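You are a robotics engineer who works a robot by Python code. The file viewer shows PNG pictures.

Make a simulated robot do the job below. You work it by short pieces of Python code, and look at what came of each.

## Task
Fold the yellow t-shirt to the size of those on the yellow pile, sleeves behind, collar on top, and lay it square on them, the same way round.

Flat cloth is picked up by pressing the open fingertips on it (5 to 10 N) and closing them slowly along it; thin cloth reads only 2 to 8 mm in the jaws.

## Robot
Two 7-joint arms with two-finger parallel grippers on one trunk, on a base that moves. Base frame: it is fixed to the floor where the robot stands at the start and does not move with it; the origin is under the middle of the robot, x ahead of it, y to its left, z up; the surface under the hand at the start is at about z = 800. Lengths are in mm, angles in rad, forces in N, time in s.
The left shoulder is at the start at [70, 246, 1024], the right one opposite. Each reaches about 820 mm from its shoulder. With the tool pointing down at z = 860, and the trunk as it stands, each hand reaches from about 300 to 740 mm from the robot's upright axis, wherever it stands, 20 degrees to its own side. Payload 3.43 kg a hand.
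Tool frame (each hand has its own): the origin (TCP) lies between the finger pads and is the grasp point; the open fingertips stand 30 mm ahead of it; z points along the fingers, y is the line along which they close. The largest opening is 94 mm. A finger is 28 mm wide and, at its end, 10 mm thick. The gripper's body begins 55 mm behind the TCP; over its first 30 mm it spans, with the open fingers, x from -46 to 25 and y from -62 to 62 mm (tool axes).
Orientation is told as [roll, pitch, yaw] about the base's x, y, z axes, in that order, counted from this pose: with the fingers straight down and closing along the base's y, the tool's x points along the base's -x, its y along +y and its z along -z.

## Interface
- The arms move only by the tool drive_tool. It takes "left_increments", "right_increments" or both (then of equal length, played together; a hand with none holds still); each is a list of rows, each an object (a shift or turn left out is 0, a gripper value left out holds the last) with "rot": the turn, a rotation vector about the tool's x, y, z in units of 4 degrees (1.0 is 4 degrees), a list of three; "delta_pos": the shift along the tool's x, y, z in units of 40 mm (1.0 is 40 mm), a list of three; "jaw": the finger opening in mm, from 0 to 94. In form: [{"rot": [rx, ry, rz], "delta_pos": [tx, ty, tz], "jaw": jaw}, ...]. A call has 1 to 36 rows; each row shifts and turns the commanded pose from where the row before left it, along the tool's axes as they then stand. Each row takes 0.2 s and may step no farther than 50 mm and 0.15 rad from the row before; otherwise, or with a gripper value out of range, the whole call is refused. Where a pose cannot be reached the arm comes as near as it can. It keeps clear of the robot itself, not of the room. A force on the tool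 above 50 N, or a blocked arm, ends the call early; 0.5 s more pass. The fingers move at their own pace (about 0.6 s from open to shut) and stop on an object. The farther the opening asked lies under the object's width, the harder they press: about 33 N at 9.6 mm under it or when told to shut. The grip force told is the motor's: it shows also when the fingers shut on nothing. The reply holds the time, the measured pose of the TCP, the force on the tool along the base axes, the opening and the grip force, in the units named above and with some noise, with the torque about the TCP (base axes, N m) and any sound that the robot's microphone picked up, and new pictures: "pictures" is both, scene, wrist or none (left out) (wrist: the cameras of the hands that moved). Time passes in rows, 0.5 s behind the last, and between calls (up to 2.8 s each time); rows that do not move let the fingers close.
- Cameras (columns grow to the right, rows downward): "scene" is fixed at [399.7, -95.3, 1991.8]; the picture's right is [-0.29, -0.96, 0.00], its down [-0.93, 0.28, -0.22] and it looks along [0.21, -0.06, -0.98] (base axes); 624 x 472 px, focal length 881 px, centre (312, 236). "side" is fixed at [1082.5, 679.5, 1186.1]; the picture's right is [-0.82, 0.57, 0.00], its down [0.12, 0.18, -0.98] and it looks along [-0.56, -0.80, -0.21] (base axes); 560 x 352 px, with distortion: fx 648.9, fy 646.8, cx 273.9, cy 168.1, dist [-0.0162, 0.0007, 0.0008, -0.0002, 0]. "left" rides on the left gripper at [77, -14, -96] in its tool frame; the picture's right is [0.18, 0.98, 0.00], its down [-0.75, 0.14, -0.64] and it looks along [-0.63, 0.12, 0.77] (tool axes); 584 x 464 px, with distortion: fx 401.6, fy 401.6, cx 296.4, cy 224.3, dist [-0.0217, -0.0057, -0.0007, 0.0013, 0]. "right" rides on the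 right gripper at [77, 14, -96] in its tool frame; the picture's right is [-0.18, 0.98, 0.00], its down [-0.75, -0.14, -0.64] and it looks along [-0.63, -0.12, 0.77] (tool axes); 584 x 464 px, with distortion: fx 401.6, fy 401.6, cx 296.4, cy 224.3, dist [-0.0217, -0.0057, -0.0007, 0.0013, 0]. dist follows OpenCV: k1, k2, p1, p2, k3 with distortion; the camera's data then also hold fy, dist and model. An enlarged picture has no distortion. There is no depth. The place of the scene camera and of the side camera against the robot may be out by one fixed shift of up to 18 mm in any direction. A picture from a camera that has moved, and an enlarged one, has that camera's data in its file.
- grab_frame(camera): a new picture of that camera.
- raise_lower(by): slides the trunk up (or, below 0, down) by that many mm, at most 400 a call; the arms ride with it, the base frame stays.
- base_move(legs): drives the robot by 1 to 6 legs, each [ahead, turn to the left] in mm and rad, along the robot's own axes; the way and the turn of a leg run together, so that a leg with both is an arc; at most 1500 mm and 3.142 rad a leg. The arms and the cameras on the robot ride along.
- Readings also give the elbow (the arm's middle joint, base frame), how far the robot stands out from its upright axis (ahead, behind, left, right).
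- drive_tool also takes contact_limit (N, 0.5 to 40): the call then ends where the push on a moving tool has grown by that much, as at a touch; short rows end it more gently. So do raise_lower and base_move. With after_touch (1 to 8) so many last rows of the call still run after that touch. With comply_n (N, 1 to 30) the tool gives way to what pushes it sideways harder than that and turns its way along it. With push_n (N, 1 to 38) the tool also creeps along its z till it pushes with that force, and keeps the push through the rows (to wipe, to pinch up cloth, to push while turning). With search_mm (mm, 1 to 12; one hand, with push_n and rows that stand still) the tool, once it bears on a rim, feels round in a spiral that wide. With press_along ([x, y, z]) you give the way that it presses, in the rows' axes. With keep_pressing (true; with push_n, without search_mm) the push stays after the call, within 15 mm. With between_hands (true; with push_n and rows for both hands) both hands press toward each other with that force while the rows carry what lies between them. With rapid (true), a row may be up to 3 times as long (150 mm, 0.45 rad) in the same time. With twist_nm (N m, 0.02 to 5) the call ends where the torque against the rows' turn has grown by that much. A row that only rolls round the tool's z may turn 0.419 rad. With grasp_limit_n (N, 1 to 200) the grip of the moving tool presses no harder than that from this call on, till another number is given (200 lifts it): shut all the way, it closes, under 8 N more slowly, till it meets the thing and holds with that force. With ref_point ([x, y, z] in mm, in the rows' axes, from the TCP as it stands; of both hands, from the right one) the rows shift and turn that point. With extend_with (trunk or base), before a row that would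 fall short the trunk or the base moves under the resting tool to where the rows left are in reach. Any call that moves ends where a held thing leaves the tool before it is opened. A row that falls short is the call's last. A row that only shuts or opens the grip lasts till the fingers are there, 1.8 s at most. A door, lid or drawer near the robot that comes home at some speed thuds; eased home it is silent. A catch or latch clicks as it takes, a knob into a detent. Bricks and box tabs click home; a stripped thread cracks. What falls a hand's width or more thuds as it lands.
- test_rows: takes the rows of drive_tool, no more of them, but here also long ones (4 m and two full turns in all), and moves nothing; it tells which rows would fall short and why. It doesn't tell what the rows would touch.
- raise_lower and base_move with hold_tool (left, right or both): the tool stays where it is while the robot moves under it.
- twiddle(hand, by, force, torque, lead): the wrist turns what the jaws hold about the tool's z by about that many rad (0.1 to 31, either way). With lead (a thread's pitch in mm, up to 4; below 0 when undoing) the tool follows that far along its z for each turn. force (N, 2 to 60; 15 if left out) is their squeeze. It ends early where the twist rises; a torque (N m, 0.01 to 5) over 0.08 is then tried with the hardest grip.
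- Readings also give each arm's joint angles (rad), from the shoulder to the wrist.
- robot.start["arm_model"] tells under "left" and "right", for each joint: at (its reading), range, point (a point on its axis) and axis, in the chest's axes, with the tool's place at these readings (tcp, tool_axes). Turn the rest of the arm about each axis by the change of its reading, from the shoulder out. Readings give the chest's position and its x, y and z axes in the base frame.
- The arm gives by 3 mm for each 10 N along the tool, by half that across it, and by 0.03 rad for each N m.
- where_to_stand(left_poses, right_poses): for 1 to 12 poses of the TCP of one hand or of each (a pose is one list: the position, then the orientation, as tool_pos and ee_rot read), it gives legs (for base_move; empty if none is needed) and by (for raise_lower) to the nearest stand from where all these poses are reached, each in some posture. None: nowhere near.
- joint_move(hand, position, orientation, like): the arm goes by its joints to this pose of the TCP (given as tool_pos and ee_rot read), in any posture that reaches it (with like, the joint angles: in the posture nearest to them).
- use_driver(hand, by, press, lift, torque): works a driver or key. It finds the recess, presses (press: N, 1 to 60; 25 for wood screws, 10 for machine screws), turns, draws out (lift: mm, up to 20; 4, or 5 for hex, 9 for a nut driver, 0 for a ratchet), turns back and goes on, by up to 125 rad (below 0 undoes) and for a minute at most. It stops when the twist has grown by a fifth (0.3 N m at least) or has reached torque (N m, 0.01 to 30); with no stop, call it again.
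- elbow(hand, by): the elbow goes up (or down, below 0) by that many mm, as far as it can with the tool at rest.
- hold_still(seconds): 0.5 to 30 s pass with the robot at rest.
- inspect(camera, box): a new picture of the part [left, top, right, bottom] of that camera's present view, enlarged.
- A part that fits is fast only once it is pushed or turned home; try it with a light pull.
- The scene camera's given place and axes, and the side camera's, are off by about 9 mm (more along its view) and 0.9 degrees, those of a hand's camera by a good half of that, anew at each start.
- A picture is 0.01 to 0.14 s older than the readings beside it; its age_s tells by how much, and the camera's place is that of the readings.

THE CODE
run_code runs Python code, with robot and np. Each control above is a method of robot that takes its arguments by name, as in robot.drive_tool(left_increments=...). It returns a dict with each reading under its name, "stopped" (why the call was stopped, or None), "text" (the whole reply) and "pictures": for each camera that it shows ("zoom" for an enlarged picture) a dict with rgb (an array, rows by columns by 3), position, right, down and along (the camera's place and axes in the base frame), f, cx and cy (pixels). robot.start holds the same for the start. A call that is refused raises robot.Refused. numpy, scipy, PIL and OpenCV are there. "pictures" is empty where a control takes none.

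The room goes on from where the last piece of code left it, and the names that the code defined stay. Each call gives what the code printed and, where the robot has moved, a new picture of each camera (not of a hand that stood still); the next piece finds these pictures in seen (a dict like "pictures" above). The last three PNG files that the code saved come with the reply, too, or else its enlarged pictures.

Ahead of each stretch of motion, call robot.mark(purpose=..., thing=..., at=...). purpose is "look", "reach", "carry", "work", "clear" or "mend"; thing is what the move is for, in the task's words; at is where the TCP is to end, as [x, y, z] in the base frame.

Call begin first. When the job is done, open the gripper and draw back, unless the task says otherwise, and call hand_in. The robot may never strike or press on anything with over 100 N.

Request:
begin()

```text
The code runs in /workdir/runs/start0.
clock: 0.0
left_tool_pos: [419.4, 60.3, 1042.0]
left_ee_rot: [0.0, 0.002, 0.002]
left_contact_force: [0.0, 0.0, 0.0]
left_moment: [0.0, 0.0, 0.0]
left_finger_gap: 94.0
left_finger_force: 0.1
left_joint angles: [2.421, 0.475, 1.222, 1.747, 1.714, 1.878, -2.611]
left_elbow: [256.0, 354.0, 1220.0]
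right_tool_pos: [454.5, -292.2, 1062.4]
right_ee_rot: [0.0, 0.002, 0.002]
right_contact_force: [0.0, 0.0, 0.0]
right_moment: [0.0, 0.0, 0.0]
right_finger_gap: 94.0
right_finger_force: 0.1
right_joint angles: [2.96, -0.332, -0.391, 1.737, 0.873, -1.642, 0.061]
right_elbow: [147.0, -163.0, 1292.0]
trunk travel left (down, up): [-604.0, 236.0]
robot x, y, heading: [-1.1, -0.4, -0.002]
stands out: [500.0, 270.0, 420.0, 360.0]
chest position: [0.1, -0.0, 1023.6]
chest axes: [[1.0, 0.0, -0.0001], [0.0, 1.0, 0.0], [0.0001, 0.0, 1.0]]
at 0 s; pictures: scene, right, left, side
```

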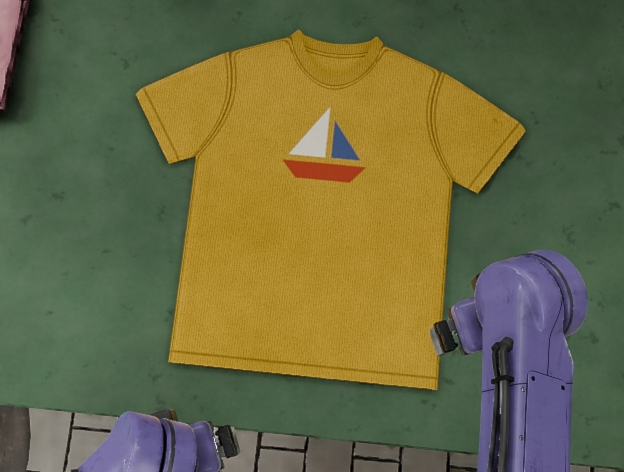

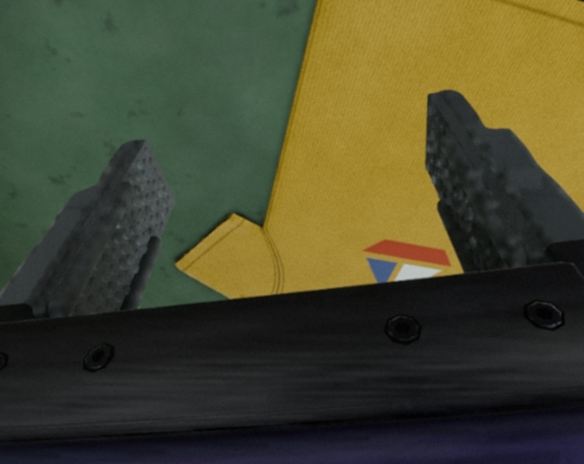

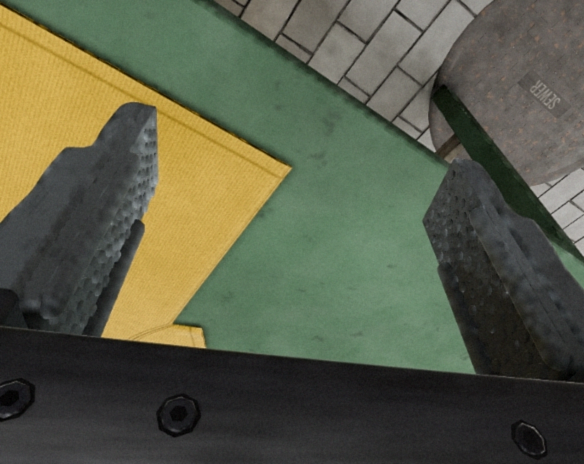

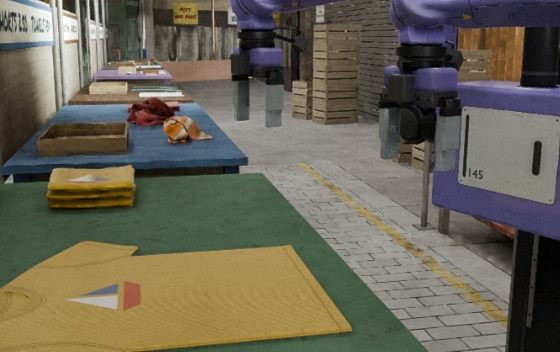

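```python
import numpy as np, cv2
from PIL import Image
S=robot.start
print(S.keys())
for k,v in S['pictures'].items():
    print(k,{a:(b if a!='rgb' else b.shape) for a,b in v.items()})
print(S['arm_model'])
r=robot.inspect(camera='side',box=[30,150,160,230])
z=r['pictures']['zoom']; print({a:(b if a!='rgb' else b.shape) for a,b in z.items()})
Image.fromarray(z['rgb']).save('pile.png'); zp=z
r=robot.inspect(camera='side',box=[0,130,440,352])
z=r['pictures']['zoom'];Image.fromarray(z['rgb']).save('side.png');zs=z
r=robot.inspect(camera='scene',box=[0,0,624,472])
z=r['pictures']['zoom'];Image.fromarray(z['rgb']).save('scene.png');zsc=z
print({a:(b if a!='rgb' else b.shape) for a,b in z.items()})
```

```text
dict_keys(['stopped', 'text', 'clock', 'left_tool_pos', 'left_ee_rot', 'left_contact_force', 'left_moment', 'left_finger_gap', 'left_finger_force', 'left_joint angles', 'left_elbow', 'right_tool_pos', 'right_ee_rot', 'right_contact_force', 'right_moment', 'right_finger_gap', 'right_finger_force', 'right_joint angles', 'right_elbow', 'trunk travel left (down, up)', 'robot x, y, heading', 'stands out', 'chest position', 'chest axes', 'pictures', 'arm_model'])
scene {'position': array([ 399.7,  -95.3, 1991.8]), 'right': array([-0.2911, -0.9567,  0.    ]), 'down': array([-0.9342,  0.2843, -0.2155]), 'along': array([ 0.2062, -0.0627, -0.9765]), 'f': 880.8, 'cx': 312.0, 'cy': 236.0, 'age_s': 0.033, 'rgb': (472, 624, 3)}
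right {'position': array([ 377.8, -278.4, 1158.1]), 'right': array([ 1.825e-01,  9.832e-01, -8.000e-04]), 'down': array([ 0.7539, -0.1394,  0.642 ]), 'along': array([ 0.6311, -0.1178, -0.7667]), 'f': 401.6, 'cx': 296.4, 'cy': 224.3, 'fy': 401.6, 'dist': array([-0.0217, -0.0057, -0.0007,  0.0013,  0.    ]), 'model': 'radial', 'age_s': 0.029, 'rgb': (464, 584, 3)}
left {'position': array([ 342.9,   45.9, 1139.4]), 'right': array([-0.186 ,  0.9825, -0.0017]), 'down': array([0.7529, 0.1437, 0.6423]), 'along': array([ 0.6313,  0.1183, -0.7665]), 'f': 401.6, 'cx': 296.4, 'cy': 224.3, 'fy': 401.6, 'dist': array([-0.0217, -0.0057, -0.0007,  0.0013,  0.    ]), 'model': 'radial', 'age_s': 0.042, 'rgb': (464, 584, 3)}
side {'position': array([1082.5,  679.5, 1186.1]), 'right': array([-0.8186,  0.5744,  0.    ]), 'down': array([ 0.123 ,  0.1753, -0.9768]), 'along': array([-0.5611, -0.7996, -0.2142]), 'f': 648.9, 'cx': 273.9, 'cy': 168.1, 'fy': 646.8, 'dist': array([-0.0162,  0.0007,  0.0008, -0.0002,  0.    ]), 'model': 'radial', 'age_s': 0.051, 'rgb': (352, 560, 3)}
{'left': {'at': [2.42007, 0.47386, 1.22121, 1.74777, 1.71304, 1.87745, -2.61136], 'range': [[-1.15192, 2.96706], [-0.40143, 2.56563], [-2.56563, 2.56563], [0.03491, 2.51327], [-2.86234, 2.86234], [-2.86234, 2.86234], [-3.00197, 3.00197]], 'point': [[69.9, 177.1, 0.1], [69.9, 246.3, 0.1], [120.9, 285.9, 58.1], [256.1, 353.6, 196.4], [321.9, 265.9, 213.9], [419.3, 60.5, 208.5], [419.3, 60.4, 153.5]], 'axis': [[0.0, -1.0, 0.0], [-0.7509, 0.0, 0.6605], [-0.5877, -0.4564, -0.6681], [0.6022, 0.3047, -0.7379], [-0.4284, 0.9033, 0.0234], [0.4371, 0.7481, 0.4993], [0.0007, 0.0008, 1.0]], 'slides': [False, False, False, False, False, False, False], 'tcp': [419.2, 60.3, 18.5], 'tool_axes': [[-1.0, -0.0016, 0.0007], [-0.0016, 1.0,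 -0.0008], [-0.0007, -0.0008, -1.0]]}, 'right': {'at': [2.95955, -0.33091, -0.39165, 1.73625, 0.87336, -1.64235, 0.06109], 'range': [[-1.15192, 2.96706], [-0.40143, 2.56563], [-2.56563, 2.56563], [0.03491, 2.51327], [-2.86234, 2.86234], [-2.86234, 2.86234], [-3.00197, 3.00197]], 'point': [[69.9, -177.1, 0.1], [69.9, -246.3, 0.1], [84.7, -218.1, 80.9], [147.0, -162.9, 268.1], [251.9, -199.0, 273.9], [454.5, -292.2, 228.9], [454.4, -292.2, 173.9]], 'axis': [[0.0, -1.0, 0.0], [0.9835, 0.0, -0.1809], [0.171, 0.3249, 0.9302], [0.3211, 0.8741, -0.3644], [0.8906, -0.4096, -0.1977], [0.0531, -0.8643, -0.5002], [-0.0014, 0.0, -1.0]], 'slides': [False, False, False, False, False, False, False], 'tcp': [454.2, -292.2, 38.9], 'tool_axes': [[-1.0, -0.001, 0.0014], [-0.001, 1.0, 0.0], [-0.0014, 0.0, -1.0]]}}
{'position': array([1082.5,  679.5, 1186.1]), 'right': array([-0.8186,  0.5744,  0.    ]), 'down': array([ 0.123 ,  0.1753, -0.9768]), 'along': array([-0.5611, -0.7996, -0.2142]), 'f': 2784.9, 'cx': 1048.8, 'cy': 80.7, 'age_s': 0.051, 'rgb': (350, 560, 3)}
{'position': array([ 399.7,  -95.3, 1991.8]), 'right': array([-0.2911, -0.9567,  0.    ]), 'down': array([-0.9342,  0.2843, -0.2155]), 'along': array([ 0.2062, -0.0627, -0.9765]), 'f': 880.8, 'cx': 312.0, 'cy': 236.0, 'age_s': 0.033, 'rgb': (472, 624, 3)}
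at 0 s; pictures: pile.png, side.png, scene.png
```

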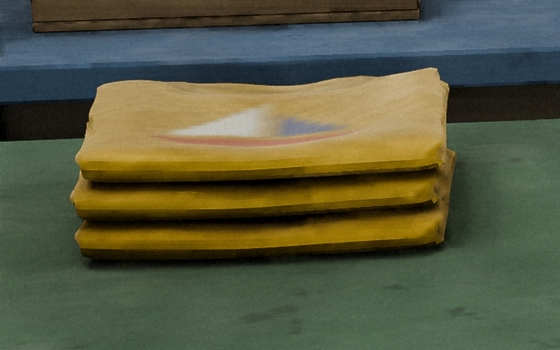

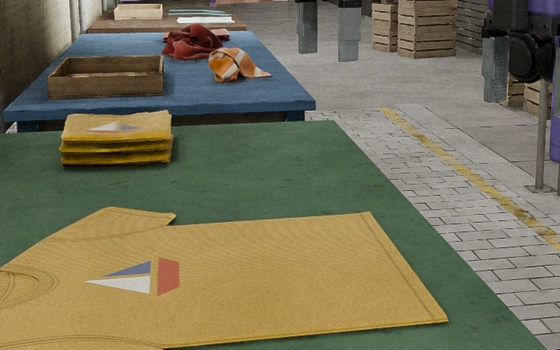

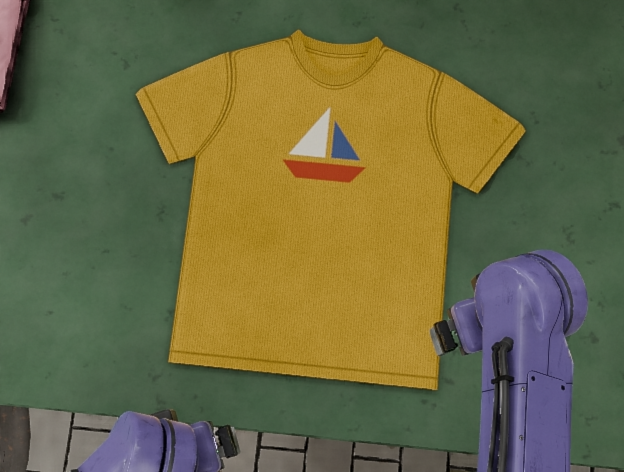

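```python
def ray(c,u,v):
    fx=c['f']; fy=c.get('fy',fx)
    if 'dist' in c:
        K=np.array([[fx,0,c['cx']],[0,fy,c['cy']],[0,0,1.]])
        p=cv2.undistortPoints(np.array([[[u,v]]],float),K,np.array(c['dist'],float))[0,0]
    else: p=((u-c['cx'])/fx,(v-c['cy'])/fy)
    d=np.array(c['right'])*p[0]+np.array(c['down'])*p[1]+np.array(c['along'])
    return d/np.linalg.norm(d)
def bp(c,u,v,z=800.):
    d=ray(c,u,v); o=np.array(c['position'],float); return o+d*(z-o[2])/d[2]
def proj(c,P):
    P=np.atleast_2d(np.array(P,float))-c['position']
    q=np.stack([P@c['right'],P@c['down'],P@c['along']],1)
    fx=c['f']; fy=c.get('fy',fx)
    K=np.array([[fx,0,c['cx']],[0,fy,c['cy']],[0,0,1.]])
    return cv2.projectPoints(q,np.zeros(3),np.zeros(3),K,np.array(c.get('dist',np.zeros(5)),float))[0][:,0]
def tri(obs):
    A=np.zeros((3,3));b=np.zeros(3)
    for c,u,v in obs:
        d=ray(c,u,v);M=np.eye(3)-np.outer(d,d);A+=M;b+=M@c['position']
    P=np.linalg.solve(A,b)
    return P,[np.linalg.norm(np.cross(P-c['position'],ray(c,u,v))) for c,u,v in obs]
np.set_printoptions(precision=1,suppress=True)
P0=S['pictures'];sc=P0['scene'];sd=P0['side']
pts=dict(hemL=(168.5,362),hemR=(438,390),pitL=(196,157),pitR=(452.5,182),slL_lo=(168.5,163.5),slL_hi=(135.5,94),slR_lo=(478,193.5),slR_hi=(526.5,129),shL=(231,51),shR=(441,71),colL=(298,30),colR=(378,37),nL=(290,38),nR=(384,46),boatTop=(330,107),hullL=(283,160),hullR=(365,167),hullbL=(296,177),hullbR=(349,182),colFront=(334,88),tabL=(0,404),tabR=(624,457))
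for k,p in pts.items(): print(k,bp(sc,*p))
print('side')
for k,p in dict(hemL=(352,331),hemR=(291,245.5),slRlo=(138.5,246),slRhi=(86,240.5),tabcorner=(261,173),tab2=(425,351),tabfar=(0,182)).items(): print(k,bp(sd,*p))
print('left',bp(P0['left'],292,167),bp(P0['left'],174,323),bp(P0['left'],203,326))
print('right',bp(P0['right'],233,212),bp(P0['right'],176,264),bp(P0['right'],264,227))
print(tri([(sc,168.5,362),(sd,352,331),(P0['left'],292,167)]))
print(tri([(sc,478,193.5),(sd,138.5,246),(P0['right'],233,212)]))
print(tri([(sc,526.5,129),(sd,86,240.5),(P0['right'],176,264)]))
print('pile')
for p in [(82,260),(443,246)]: print(bp(zp,*p))
for z in (840,850,860):
    print(z,[bp(zp,*p,z) for p in [(77,160),(443,148),(438,69),(100,83)]])
for i,b in enumerate([[40,160,95,215],[90,160,145,215]]):
    z=robot.inspect(camera='side',box=b)['pictures']['zoom'];Image.fromarray(z['rgb']).save(f'p{i}.png')
z=robot.inspect(camera='scene',box=[0,0,130,130])['pictures']['zoom'];Image.fromarray(z['rgb']).save(f'p2.png')
```

```text
hemL [541.7  63.  800. ]
hemR [ 401.1 -271.4  800. ]
pitL [808.5 -48.2 800. ]
pitR [ 668.2 -383.2  800. ]
slL_lo [810.6  -8.6 800. ]
slL_hi [925.1  10.  800. ]
slR_lo [ 642. -412.  800.]
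slR_hi [ 711.7 -509.4  800. ]
shL [ 949.  -139.4  800. ]
shR [ 830.7 -421.3  800. ]
colL [ 952.2 -242.   800. ]
colR [ 907.7 -350.4  800. ]
nL [ 943.5 -227.2  800. ]
nR [ 891.7 -354.5  800. ]
boatTop [ 824.8 -251.6  800. ]
hullL [ 768.5 -164.6  800. ]
hullR [ 724.9 -272.3  800. ]
hullbL [ 739.2 -175.   800. ]
hullbR [ 710.5 -244.2  800. ]
colFront [ 850.8 -265.6  800. ]
tabL [553.3 291.7 800. ]
tabR [ 247.8 -477.2  800. ]
side
hemL [555.2 104.  800. ]
hemR [ 420.2 -210.8  800. ]
slRlo [ 645.8 -365.7  800. ]
slRhi [ 712.6 -449.8  800. ]
tabcorner [ 134.9 -731.3  800. ]
tab2 [518.3 195.  800. ]
tabfar [  734.3 -1026.7   800. ]
left [550.9  80.3 800. ] [831.5 -36.4 800. ] [830.6   3.9 800. ]
right [ 641.6 -400.9  800. ] [ 709.5 -496.2  800. ] [ 669.7 -371.5  800. ]
(array([544.7,  76.8, 791.1]), [np.float64(12.590869158743459), np.float64(11.348605807072888), np.float64(10.685341236098003)])
(array([ 639.7, -405. ,  793. ]), [np.float64(9.118832385153297), np.float64(11.204009526461114), np.float64(6.278965971031847)])
(array([ 707.9, -501.7,  792.1]), [np.float64(10.971733265190752), np.float64(14.314336240118138), np.float64(7.226039067845799)])
pile
[ 707.7 -696.8  800. ]
[ 549.5 -617.3  800. ]
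840 [array([ 693.6, -743.5,  840. ]), array([ 529.4, -659.9,  840. ]), array([ 453.1, -846.5,  840. ]), array([ 628.4, -922.4,  840. ])]
850 [array([ 704.8, -702.4,  850. ]), array([ 545.3, -621.2,  850. ]), array([ 471.3, -802.4,  850. ]), array([ 641.5, -876.1,  850. ])]
860 [array([ 716.1, -661.3,  860. ]), array([ 561.3, -582.5,  860. ]), array([ 489.5, -758.3,  860. ]), array([ 654.6, -829.8,  860. ])]
at 0 s; pictures: p0.png, p1.png, p2.png
```

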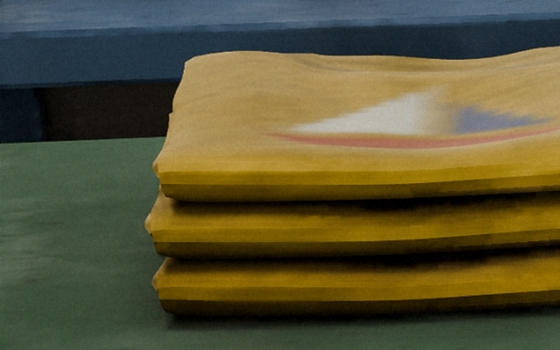

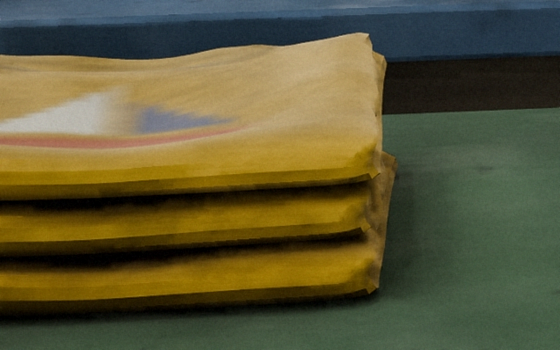

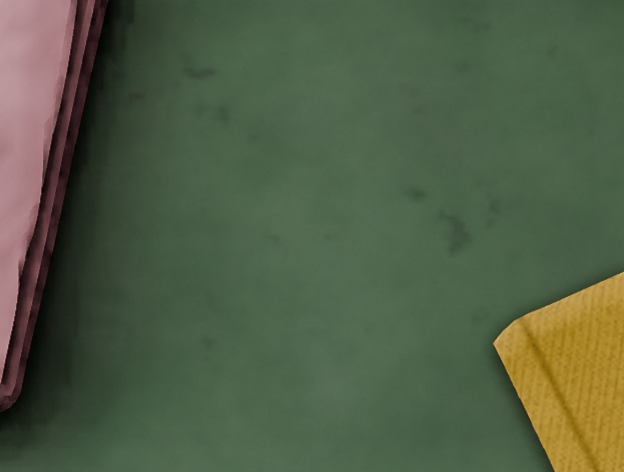

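```python
def zoom(cam,box,name=None):
    z=robot.inspect(camera=cam,box=[int(b) for b in box])['pictures']['zoom']
    if name: Image.fromarray(z['rgb']).save(name+'.png')
    return z
def mosaic(zs,name,cols=2):
    h=max(z['rgb'].shape[0] for z in zs);w=max(z['rgb'].shape[1] for z in zs)
    rows=(len(zs)+cols-1)//cols
    M=np.zeros((rows*h,cols*w,3),np.uint8)
    for i,z in enumerate(zs):
        a=z['rgb'];M[i//cols*h:i//cols*h+a.shape[0],i%cols*w:i%cols*w+a.shape[1]]=a
    Image.fromarray(M).save(name+'.png'); return w,h
Zs=[zoom('side',b) for b in ([200,60,340,148],[360,100,500,188],[40,230,180,318],[250,235,390,323],[270,264,410,352],[0,264,140,352])]
print(mosaic(Zs,'a'))
Zc=[zoom('scene',b) for b in ([120,20,320,171],[250,20,450,171],[250,90,450,241],[400,60,600,211],[130,300,330,451],[300,300,500,451])]
print(mosaic(Zc,'b'))
Zw=[zoom('left',[150,100,350,259]),zoom('left',[100,240,300,399]),zoom('right',[150,170,350,329]),zoom('right',[310,170,510,329]),zoom('left',[340,0,584,240])]
print(mosaic(Zw,'c'))
```

```text
(560, 350)
(624, 472)
(584, 462)
at 0 s; pictures: a.png, b.png, c.png
```

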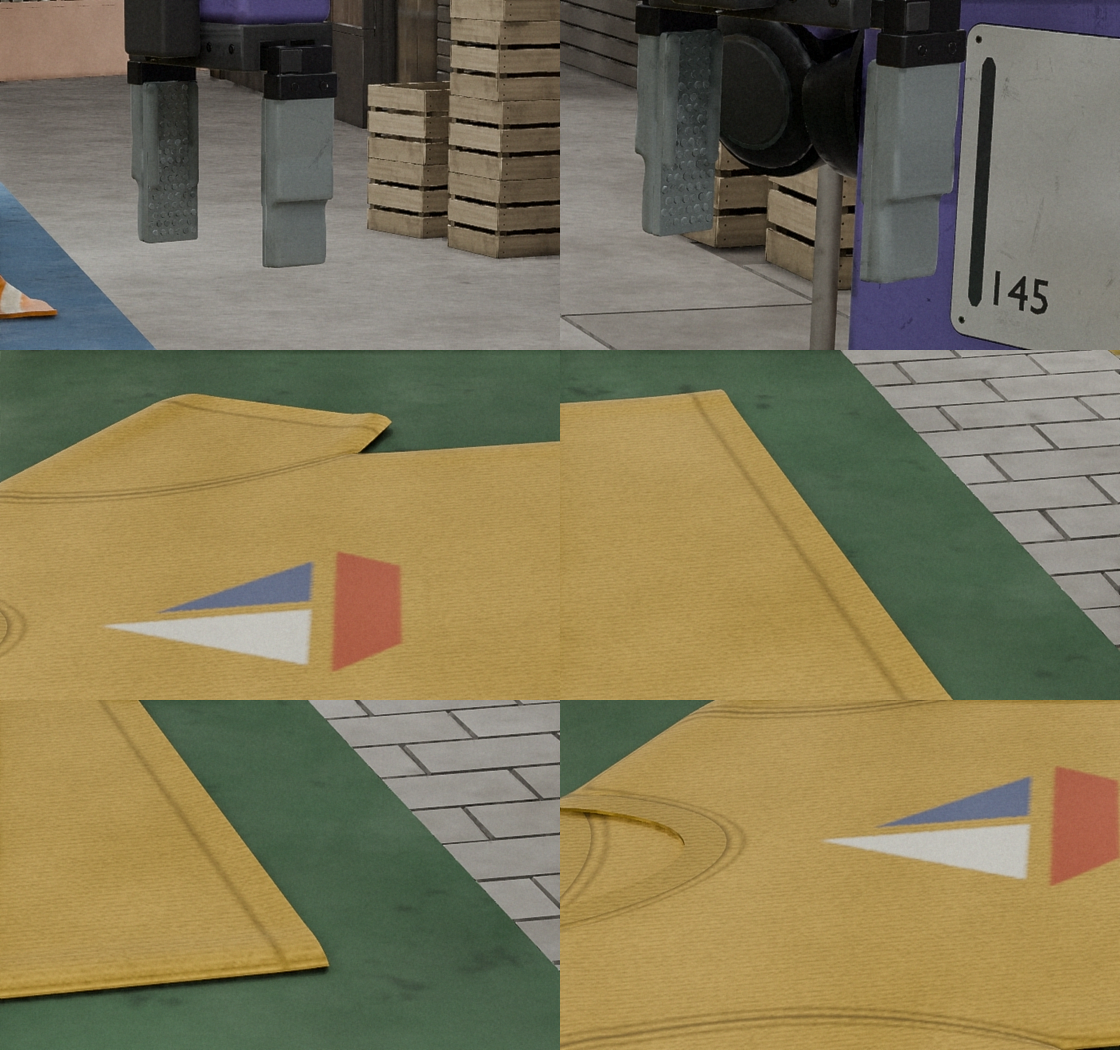

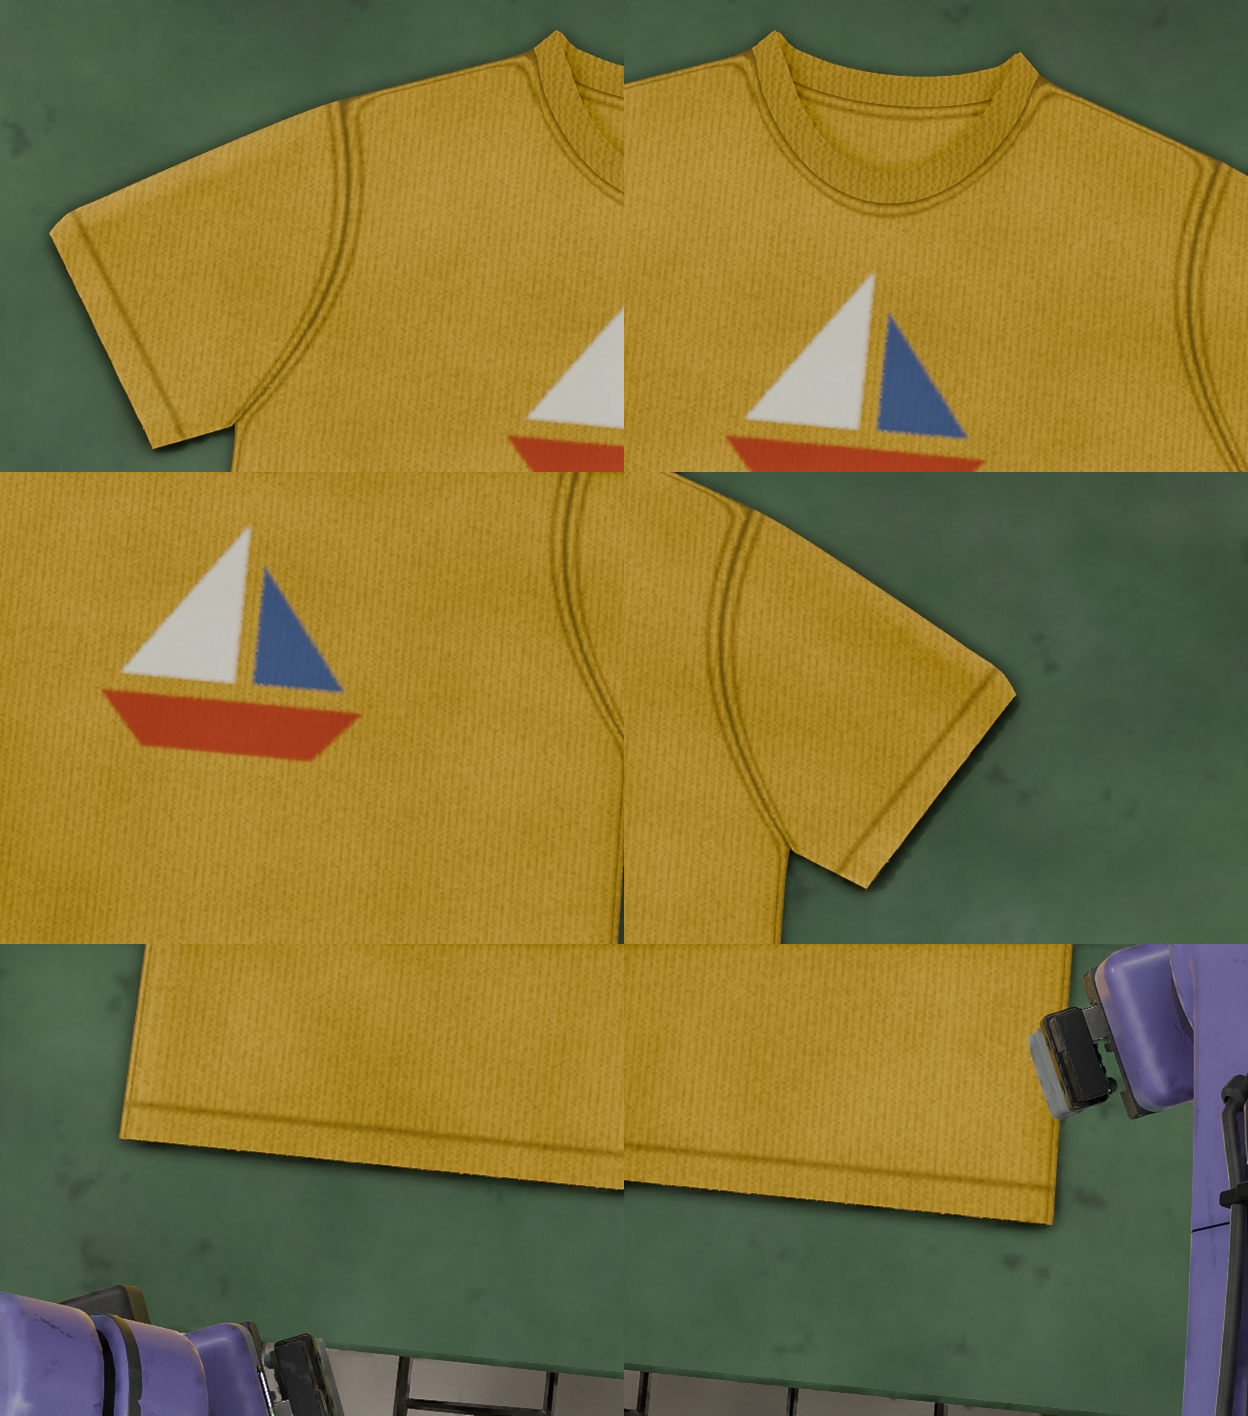

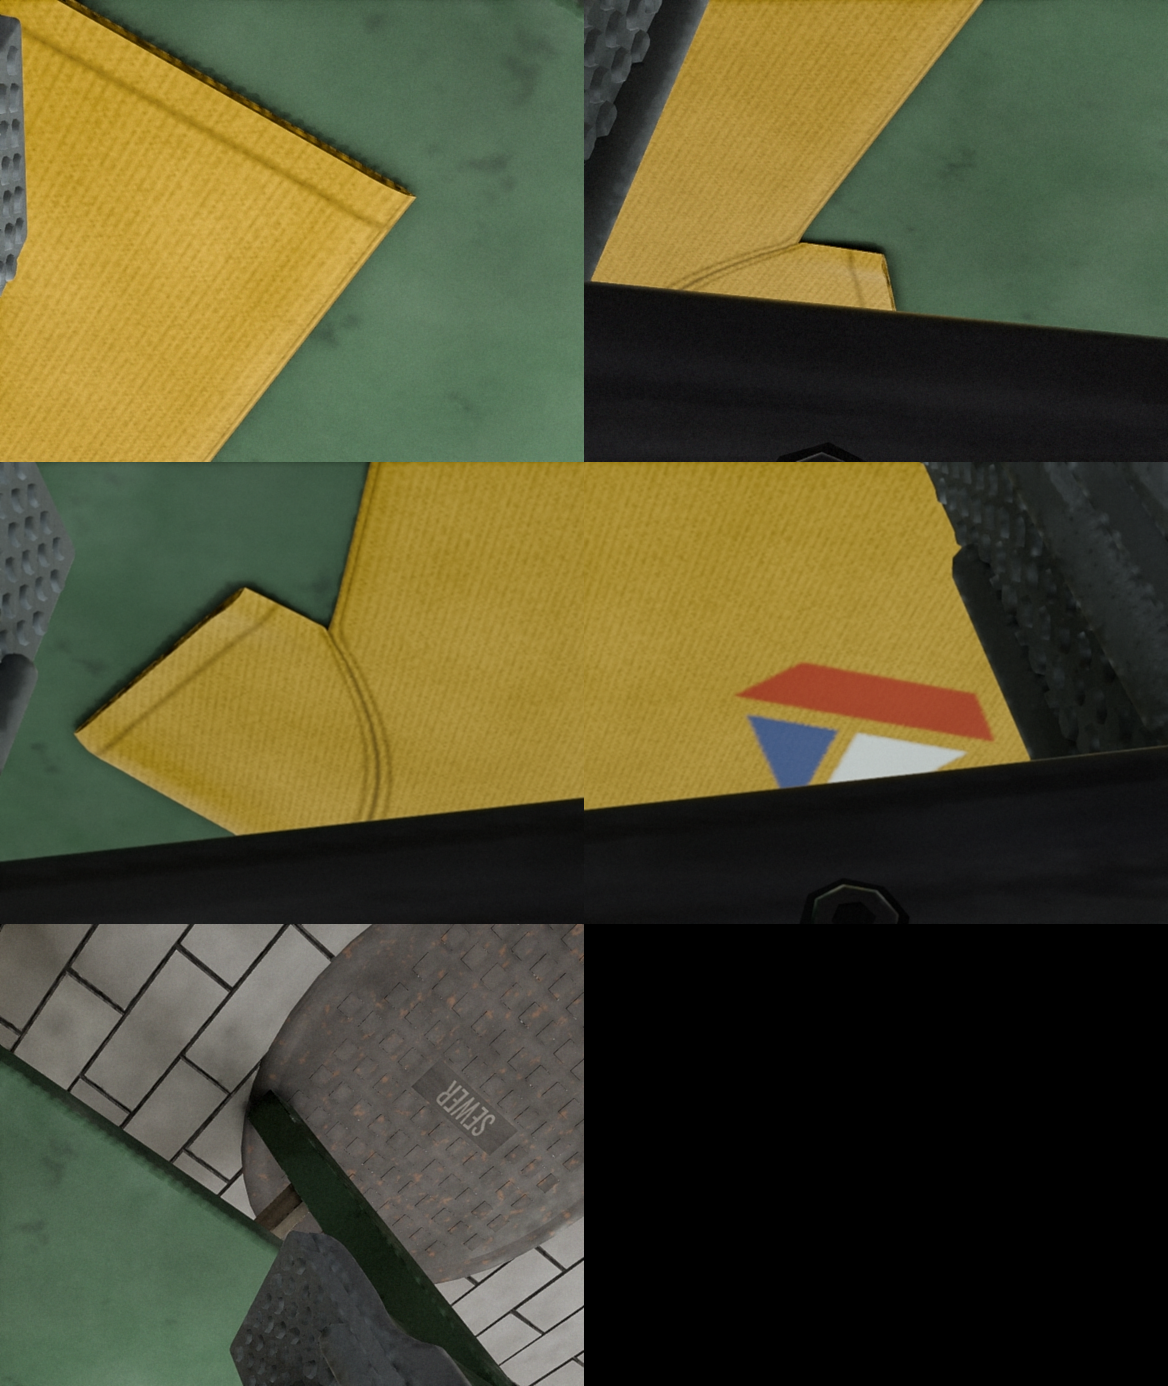

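```python
from scipy.spatial.transform import Rotation as Rot
from scipy.optimize import least_squares
def mz(Z,w,h,u,v):
    i=int(v//h)*2+int(u//w); return Z[i],u%w,v%h
sd_=lambda u,v:('side',)+mz(Zs,560,350,u,v)
sc_=lambda u,v:('scene',)+mz(Zc,624,472,u,v)
def w_(u,v):
    i=int(v//462)*2+int(u//584); return (['left','left','right','right'][i],)+mz(Zw,584,462,u,v)
OBS=dict(
 hemL=[sd_(329,967),sc_(120,1138),w_(416,197)],
 hemR=[sd_(723,390),sc_(1053,1224)],
 pitL=[sc_(235,425),w_(800,242)],
 slLlo=[sc_(153,448),w_(885,254)],
 pitR=[sc_(791,849),w_(329,628)],
 slRlo=[sd_(391,422),sc_(867,889),w_(245,587)],
 slRhi=[sc_(1017,694),w_(75,734)],
 hullL=[sd_(332,672),sc_(101,689),w_(994,741)],
 hullR=[sd_(338,551),sc_(362,714),w_(735,695)],
 hullbL=[sd_(402,643),sc_(142,745),w_(975,693)],
 hullbR=[sd_(401,567),sc_(311,761),w_(803,662)],
 wL=[sd_(308,665),sc_(120,672),w_(967,752)],
 wR=[sd_(311,609),sc_(235,683),w_(857,733)],
 bL=[sd_(311,602),sc_(254,684),w_(838,731)],
 bR=[sd_(313,562),sc_(344,692),w_(747,715)],
 top=[sd_(102,626),sc_(250,525)],
)
def Rtool(rpy): return Rot.from_euler('xyz',rpy).as_matrix()@np.diag([-1.,1,-1])
def tip(h,x,y): return np.array(S[h+'_tool_pos'])+Rtool(S[h+'_ee_rot'])@np.array([x,y,30.])
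KN=[(tip('right',0,-47),sd_(171,241)),(tip('right',0,57),sd_(296,266)),(tip('left',0,-47),sd_(685,233)),(tip('left',0,57),sd_(902,278))]
cams=['scene','side','left','right']
def corr(c,p):
    R=Rot.from_rotvec(p[3:]).as_matrix(); d=dict(c)
    d['position']=np.array(c['position'])+p[:3]
    for k in('right','down','along'): d[k]=R@np.array(c[k])
    return d
names=list(OBS)
def res(x,split=False):
    cp={c:x[6*i:6*i+6] for i,c in enumerate(cams)}; sh=x[24:27]; zt=x[27]; X=x[28:].reshape(-1,3)
    r=[]
    for n,P in zip(names,X):
        for cn,c,u,v in OBS[n]: r+=list((proj(corr(c,cp[cn]),P)[0]-(u,v))/1.5)
        r.append((P[2]-zt)/(0.7 if n[:2] in('hu','wL','wR','bL','bR','to') else 3))
    for P,(cn,c,u,v) in KN: r+=list((proj(corr(c,cp[cn]),P)[0]-(u,v))/3)
    n0=len(r)
    for c in cams:
        k=1 if c in('scene','side') else .55
        r+=list((cp[c][:3]-(sh if k==1 else 0))/(6*k))+list(cp[c][3:]/(0.009*k))
    r+=list(sh/7); r.append((zt-806)/8)
    return np.array(r)
x0=np.r_[np.zeros(27),805,np.concatenate([bp(*[o for o in OBS[n] if o[0]=='scene'][0][1:]) for n in names])]
sol=least_squares(res,x0,x_scale='jac');x=sol.x
print(sol.cost,np.abs(sol.fun).max())
CP={c:x[6*i:6*i+6] for i,c in enumerate(cams)}
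for c in cams: print(c,CP[c][:3],np.degrees(CP[c][3:]).round(2))
print('zt',x[27])
for n,P in zip(names,x[28:].reshape(-1,3)): print(n,P)
zp2=corr(zp,CP['side']);ZT=x[27]-6
b=[bp(zp2,*p,ZT) for p in [(82,260),(443,246)]];print(b,np.linalg.norm(b[0]-b[1]))
for z in (850,855,860,865):
    q=[bp(zp2,*p,z) for p in [(77,160),(443,148),(438,69),(100,83)]]
    print(z,q,[round(np.linalg.norm(q[i]-q[(i+1)%4])) for i in range(4)])
```

```text
12.924623487589674 1.331018960008767
scene [ 1.2  6.8 15.3] [ 0.5 -0.1 -0.4]
side [7.8 0.9 6.1] [-0.5  0.2  0.3]
left [ 1.   0.2 -4. ] [0.1 0.3 0.1]
right [0.7 0.4 1.9] [-0.2 -0.   0.4]
zt 803.2581749670801
hemL [547.   81.  801.2]
hemR [ 403.  -255.9  801.6]
pitL [816.8 -33.8 805.1]
slLlo [817.5   5.4 805.8]
pitR [ 672.8 -373.2  800.7]
slRlo [ 645.  -400.2  802.4]
slRhi [ 711.3 -496.4  802.7]
hullL [ 775.3 -150.7  803.4]
hullR [ 728.3 -260.7  803.2]
hullbL [ 744.2 -160.6  803.3]
hullbR [ 714.  -231.6  803. ]
wL [ 780.3 -161.7  803.4]
wR [ 759.8 -209.9  803.4]
bL [ 756.9 -218.   803.2]
bR [ 740.8 -256.3  803.1]
top [ 830.4 -239.6  803.4]
[array([ 697.5, -785.8,  797.3]), array([ 529.4, -701.9,  797.3])] 187.9276597445326
850 [array([ 694.3, -792.9,  850. ]), array([ 524.6, -707.1,  850. ]), array([ 442.9, -909.4,  850. ]), array([ 625.2, -987.3,  850. ])] [190, 218, 198, 206]
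855 [array([ 700.1, -771.4,  855. ]), array([ 532.9, -686.8,  855. ]), array([ 452.4, -886.2,  855. ]), array([ 632. , -962.9,  855. ])] [187, 215, 195, 203]
860 [array([ 705.9, -749.9,  860. ]), array([ 541.1, -666.5,  860. ]), array([ 461.8, -863. ,  860. ]), array([ 638.8, -938.5,  860. ])] [185, 212, 192, 200]
865 [array([ 711.7, -728.3,  865. ]), array([ 549.4, -646.3,  865. ]), array([ 471.3, -839.7,  865. ]), array([ 645.6, -914.2,  865. ])] [182, 209, 190, 197]
at 0 s; pictures: none, as the robot has not moved
```

```python
scC=corr(sc,CP['scene']);sdC=corr(sd,CP['side'])
X=dict(zip(names,x[28:].reshape(-1,3)))
O=(X['hemL']+X['hemR'])[:2]/2
TH=np.radians(-23.15);U=np.array([np.cos(TH),np.sin(TH)]);V=np.array([-U[1],U[0]])
def st(P): P=np.array(P,float); return np.r_[(P[:2]-O)@U,(P[:2]-O)@V,P[2:]]
def W(s,t,z=None):
    p=O+s*U+t*V
    return p if z is None else np.r_[p,z]
for k,p in pts.items(): print(k,st(bp(scC,*p,797 if k[:3]=='tab' else 802)))
for k,p in dict(tabcorner=(261,173),tab2=(425,351),tabfar=(0,182)).items(): print(k,st(bp(sdC,*p,797)))
print('leg',st(bp(corr(P0['left'],CP['left']),440,88,0)))
print('pile',[st(p) for p in b],st(bp(zp2,456,150,815)),st(bp(zp2,456,150,820)))
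print('robot',st([0,0]))
z1=zoom('side',[400,60,560,352],'a')
def bpy(c,u,v,y):
    d=ray(c,u,v);o=c['position'];return o+d*(y-o[1])/d[1]
for p in [(434,207),(434,85),(560,225),(518,232),(510,345),(462,106),(457,186)]:
    print(p,[bpy(sdC,*p,y) for y in(-150,-100,-50,0,100)])
z2=zoom('side',[45,160,140,215]);Image.fromarray(cv2.resize(z2['rgb'],None,fx=2,fy=4,interpolation=cv2.INTER_CUBIC)).save('b.png')
```

```text
hemL [  0.2 183.  802. ]
hemR [  -0.1 -183.9  802. ]
pitL [292.7 183.5 802. ]
pitR [ 292.1 -183.6  802. ]
slL_lo [279.2 221.4 802. ]
slL_hi [378.9 283.6 802. ]
slR_lo [ 278.8 -220.5  802. ]
slR_hi [ 381.5 -283.8  802. ]
shL [459.2 153.4 802. ]
shR [ 458.2 -155.5  802. ]
colL [502.   58.9 802. ]
colR [502.4 -59.6 802. ]
nL [488.2  69.3 802. ]
nR [489.1 -69.5 802. ]
boatTop [386.9   0.2 802. ]
hullL [300.6  59.2 802. ]
hullR [301.9 -58.2 802. ]
hullbL [277.4  38.  802. ]
hullbR [277.5 -37.6 802. ]
colFront [416.6  -2.8 802. ]
tabL [-78.5 403.5 797. ]
tabR [ -62.5 -436.5  797. ]
tabcorner [ -66.8 -843.5  797. ]
tab2 [-75.  247.3 797. ]
tabfar [ 647.4 -879.9  797. ]
leg [-44.5 655.8   0. ]
pile [array([ 479.2, -554.6,  797.3]), array([ 291.6, -543.5,  797.3])] [ 284.2 -696.5  815. ] [ 284.  -674.7  820. ]
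robot [-471.1 -106.3]
(434, 207) [array([ 131.5, -150. ,  856.5]), array([ 189.3, -100. ,  876.7]), array([247. , -50. , 896.9]), array([304.7,   0. , 917.1]), array([420.2, 100. , 957.6])]
(434, 85) [array([ 148.4, -150. , 1096.2]), array([ 205.1, -100. , 1102. ]), array([ 261.8,  -50. , 1107.8]), array([ 318.5,    0. , 1113.6]), array([ 431.9,  100. , 1125.1])]
(560, 225) [array([-319., -150.,  741.]), array([-234.1, -100. ,  768.1]), array([-149.3,  -50. ,  795.3]), array([-64.4,   0. , 822.5]), array([105.3, 100. , 876.8])]
(518, 232) [array([-152.1, -150. ,  753.7]), array([ -77.3, -100. ,  780.1]), array([ -2.5, -50. , 806.5]), array([ 72.3,   0. , 832.9]), array([221.9, 100. , 885.8])]
(510, 345) [array([-156.3, -150. ,  476.9]), array([ -81.2, -100. ,  520. ]), array([ -6.1, -50. , 563.1]), array([ 68.9,   0. , 606.1]), array([219. , 100. , 692.3])]
(462, 106) [array([  64.8, -150. , 1051.4]), array([ 126.5, -100. , 1059.8]), array([ 188.3,  -50. , 1068.3]), array([ 250. ,    0. , 1076.8]), array([ 373.5,  100. , 1093.8])]
(457, 186) [array([  66.2, -150. ,  890. ]), array([ 127.8, -100. ,  908.2]), array([189.5, -50. , 926.4]), array([251.2,   0. , 944.6]), array([374.5, 100. , 981. ])]
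at 0 s; pictures: a.png, b.png
```

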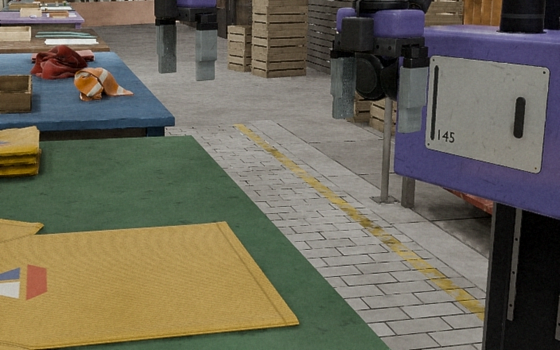

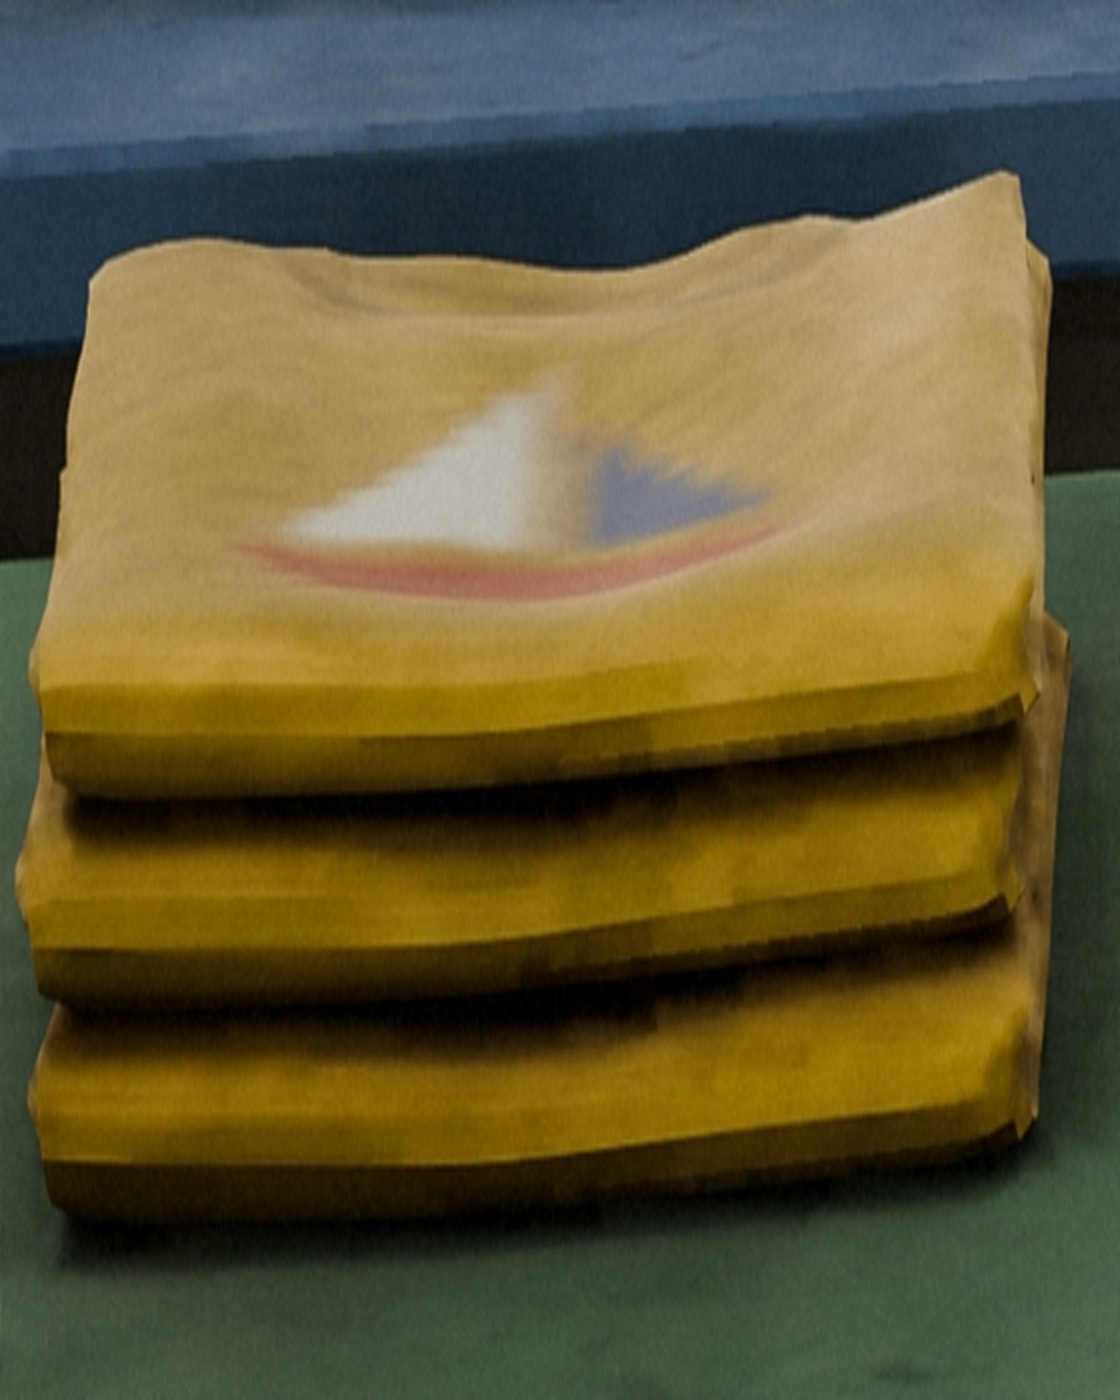

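```python
AM=S['arm_model']
def fk(h,q):
    m=AM[h];R=np.eye(3);t=np.zeros(3);ps=[];ax=[]
    for i in range(7):
        a=np.array(m['axis'][i]);a=a/np.linalg.norm(a);p=np.array(m['point'][i])
        ps.append(R@p+t);ax.append(R@a)
        Ri=Rot.from_rotvec(a*(q[i]-m['at'][i])).as_matrix()
        t=R@(p-Ri@p)+t;R=R@Ri
    return R@np.array(m['tcp'])+t,R@np.array(m['tool_axes']).T,np.array(ps),np.array(ax)
def ik(h,q,p,Rg,it=60):
    q=np.array(q,float);rg=np.array(AM[h]['range']);mid=rg.mean(1);hw=(rg[:,1]-rg[:,0])/2
    for k in range(it):
        P,R,ps,ax=fk(h,q)
        e=np.r_[(p-P)/300,Rot.from_matrix(Rg@R.T).as_rotvec()]
        if np.linalg.norm(e)<2e-3 and k>2:break
        J=np.vstack([np.cross(ax,P-ps).T/300,ax.T])
        xx=(q-mid)/hw;g=-0.03*xx**7
        w=np.ones(7)
        for _ in range(3):
            Jw=J*w;Ji=Jw.T@np.linalg.inv(Jw@Jw.T+2e-3*np.eye(6))
            dq=w*(Ji@e+(np.eye(7)-Ji@Jw)@g)
            bad=((q+dq>rg[:,1])|(q+dq<rg[:,0]))&(w>0)
            if not bad.any():break
            w[bad]=0
        dq*=min(1,0.2/max(1e-9,np.abs(dq).max()));q=np.clip(q+dq,rg[:,0],rg[:,1])
    P,R,ps,ax=fk(h,q)
    return q,np.linalg.norm(p-P),np.linalg.norm(Rot.from_matrix(Rg@R.T).as_rotvec()),np.vstack([ps[[1,3,5]],P+R[:,2]*-55])
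def Rz(a): return Rot.from_euler('z',a).as_matrix()
def ori(yaw,lean=0,ldir=0):
    # yaw (deg, from the table's inward direction); fingers lean by 'lean' deg toward direction ldir
    a=TH+np.radians(ldir);axis=np.array([np.sin(a),-np.cos(a),0])
    return Rot.from_rotvec(axis*np.radians(lean)).as_matrix()@Rz(TH+np.radians(yaw))@np.diag([-1.,1,-1])
def pose(s,t,z,yaw,lean=0,ldir=0):
    R=ori(yaw,lean,ldir);return W(s,t,z)-30*R[:,2],R   # s,t,z is the fingertip
def segd(A,B):
    a=np.concatenate([np.linspace(A[i],A[i+1],12) for i in range(len(A)-1)]);b=np.concatenate([np.linspace(B[i],B[i+1],12) for i in range(len(B)-1)])
    return np.linalg.norm(a[:,None]-b[None],axis=2).min()
def sim(stand,zc,keys,q0=None,n=6,verbose=True):
    s,t,phi=stand;Rb=Rz(TH-np.radians(phi));c=W(s,t,zc)
    q={h:np.array(q0[h] if q0 else S[h+'_joint angles']) for h in('left','right')}
    for name,kl,kr in keys:
        cur={h:fk(h,q[h])[:2] for h in q};worst={h:0 for h in q};dm=1e9
        for f in np.linspace(0,1,n+1)[1:]:
            L={}
            for h,k in(('left',kl),('right',kr)):
                p,R=pose(*k);p=Rb.T@(p-c);R=Rb.T@R;p0,R0=cur[h]
                Rf=Rot.from_rotvec(Rot.from_matrix(R@R0.T).as_rotvec()*f).as_matrix()@R0
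                q[h],e,er,L[h]=ik(h,q[h],p0+(p-p0)*f,Rf);worst[h]=max(worst[h],e+er*200)
            dm=min(dm,segd(L['left'],L['right']))
        if verbose: print(f"{name:8s} err {worst['left']:.0f} {worst['right']:.0f} clear {dm:.0f} L",np.round(q['left'],1),'R',np.round(q['right'],1))
    return q
for stand,zc,ln in [((-290,-200,20),1150,10),((-300,-170,35),1150,0)]:
    print(stand,zc)
    tc=-170
    keys=[('pre',(455,-94,860,0,ln),(20,-94,860,0)),('grasp',(455,-94,800,0,ln),(20,-94,800,0)),
      ('lift',(450,-20,1000,25,20,25),(56,-204,1000,25,20,25)),
      ('high',(400,tc+218,1185,90,40),(400,tc-217,1185,90,40)),('lay',(50,tc+218,810,90,25),(50,tc-217,810,90,25)),
      ('g2',(395,tc+140,800,90),(310,tc-217,800,90)),('f2',(60,tc+140,815,90,30),(150,tc-217,815,90,30)),
      ('g3',(220,tc+220,800,90),(70,tc+220,800,90)),('m3',(220,tc,1000,90),(70,tc,1000,90)),('f3',(220,tc-220,820,90),(70,tc-220,820,90))]
    sim(stand,zc,keys)
```

```text
(-290, -200, 20) 1150
pre      err 0 46 clear 158 L [ 1.8  0.6  0.9  1.   1.5  1.3 -2.8] R [ 1.6 -0.4  1.3  1.5 -1.  -1.6  2. ]
grasp    err 0 0 clear 161 L [ 1.6  0.6  0.9  1.   1.5  1.2 -2.8] R [ 1.5 -0.4  1.3  1.5 -1.2 -1.5  2. ]
lift     err 0 0 clear 189 L [ 2.2  0.8  0.8  1.3  1.3  1.5 -2.4] R [ 1.8  0.2  1.6  2.1 -1.2 -1.7  1.6]
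high     err 0 0 clear 323 L [ 2.7  1.3  0.9  1.7  0.9  1.7 -1.4] R [ 1.8 -0.1  1.9  0.7 -1.5 -1.6 -0.7]
lay      err 155 0 clear 429 L [ 1.5  2.   0.8  2.3  0.4  0.7 -0.7] R [ 1.2  0.8  1.4  2.3 -2.  -1.6  0.2]
g2       err 0 10 clear 370 L [ 1.6  0.9  1.1  1.2  1.4  1.4 -1.3] R [ 1.3 -0.3  1.6  0.3 -1.2 -1.6 -0.8]
f2       err 111 0 clear 324 L [1.9 0.5 0.2 2.4 0.  1.3 0.8] R [ 1.4  0.6  1.3  2.  -2.  -1.4  0.1]
g3       err 0 141 clear 133 L [ 2.2 -0.1 -0.5  2.   1.2 -0.6  0.8] R [ 1.1 -0.4  1.5  1.4 -1.6 -1.6  0.3]
m3       err 0 0 clear 82 L [ 2.8 -0.4 -0.1  1.9  0.7 -1.1  2. ] R [ 1.6 -0.1  1.7  1.6 -0.8 -2.2  0.6]
f3       err 0 0 clear 91 L [ 2.1 -0.4  0.3  1.2  0.1 -0.9  2.7] R [ 1.1  0.6  1.7  2.  -1.3 -2.   0.1]
(-300, -170, 35) 1150
pre      err 0 53 clear 167 L [ 1.9  0.9  0.8  1.1  1.6  1.4 -2.9] R [ 1.1 -0.4  1.6  1.5 -1.3 -2.1  2. ]
grasp    err 0 30 clear 167 L [ 1.7  0.9  0.9  1.   1.6  1.3 -2.9] R [ 0.8 -0.4  1.6  1.4 -1.6 -2.2  1.9]
lift     err 0 0 clear 189 L [ 2.5  1.2  0.6  1.5  1.   1.7 -2.4] R [ 1.1 -0.1  2.   1.9 -1.3 -2.4  1.6]
high     err 0 59 clear 290 L [ 2.9  1.7  1.   1.9  0.4  2.2 -1.7] R [ 2.1 -0.4  1.   0.5 -0.5 -1.1 -1. ]
lay      err 145 0 clear 398 L [ 1.3  2.4  0.6  2.4 -0.1  0.5 -0.3] R [ 2.2 -0.1  0.6  2.1 -2.1 -0.5  0.5]
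g2       err 0 95 clear 402 L [ 1.3  1.3  1.6  1.4  1.1  1.5 -1.3] R [ 1.3 -0.3  1.7  0.6 -1.4 -1.6 -0.8]
f2       err 167 0 clear 336 L [ 1.4  0.8  0.4  2.3 -0.4  1.9  0.6] R [ 1.2  0.3  1.5  1.7 -2.  -1.3 -0.2]
g3       err 0 201 clear 154 L [ 2.3  0.2 -0.7  2.1  1.2 -0.5  0.6] R [ 0.4 -0.3  1.7  1.6 -2.1 -1.9  0. ]
m3       err 0 0 clear 82 L [ 2.8 -0.4 -0.3  2.1  0.8 -1.1  1.9] R [ 1.4 -0.4  1.9  1.4 -0.9 -2.4  0.5]
f3       err 0 0 clear 91 L [ 2.2 -0.4 -0.   1.4  0.6 -0.8  2.5] R [ 1.   0.2  1.9  1.7 -1.4 -2.2 -0.1]
at 0 s; pictures: none, as the robot has not moved
```

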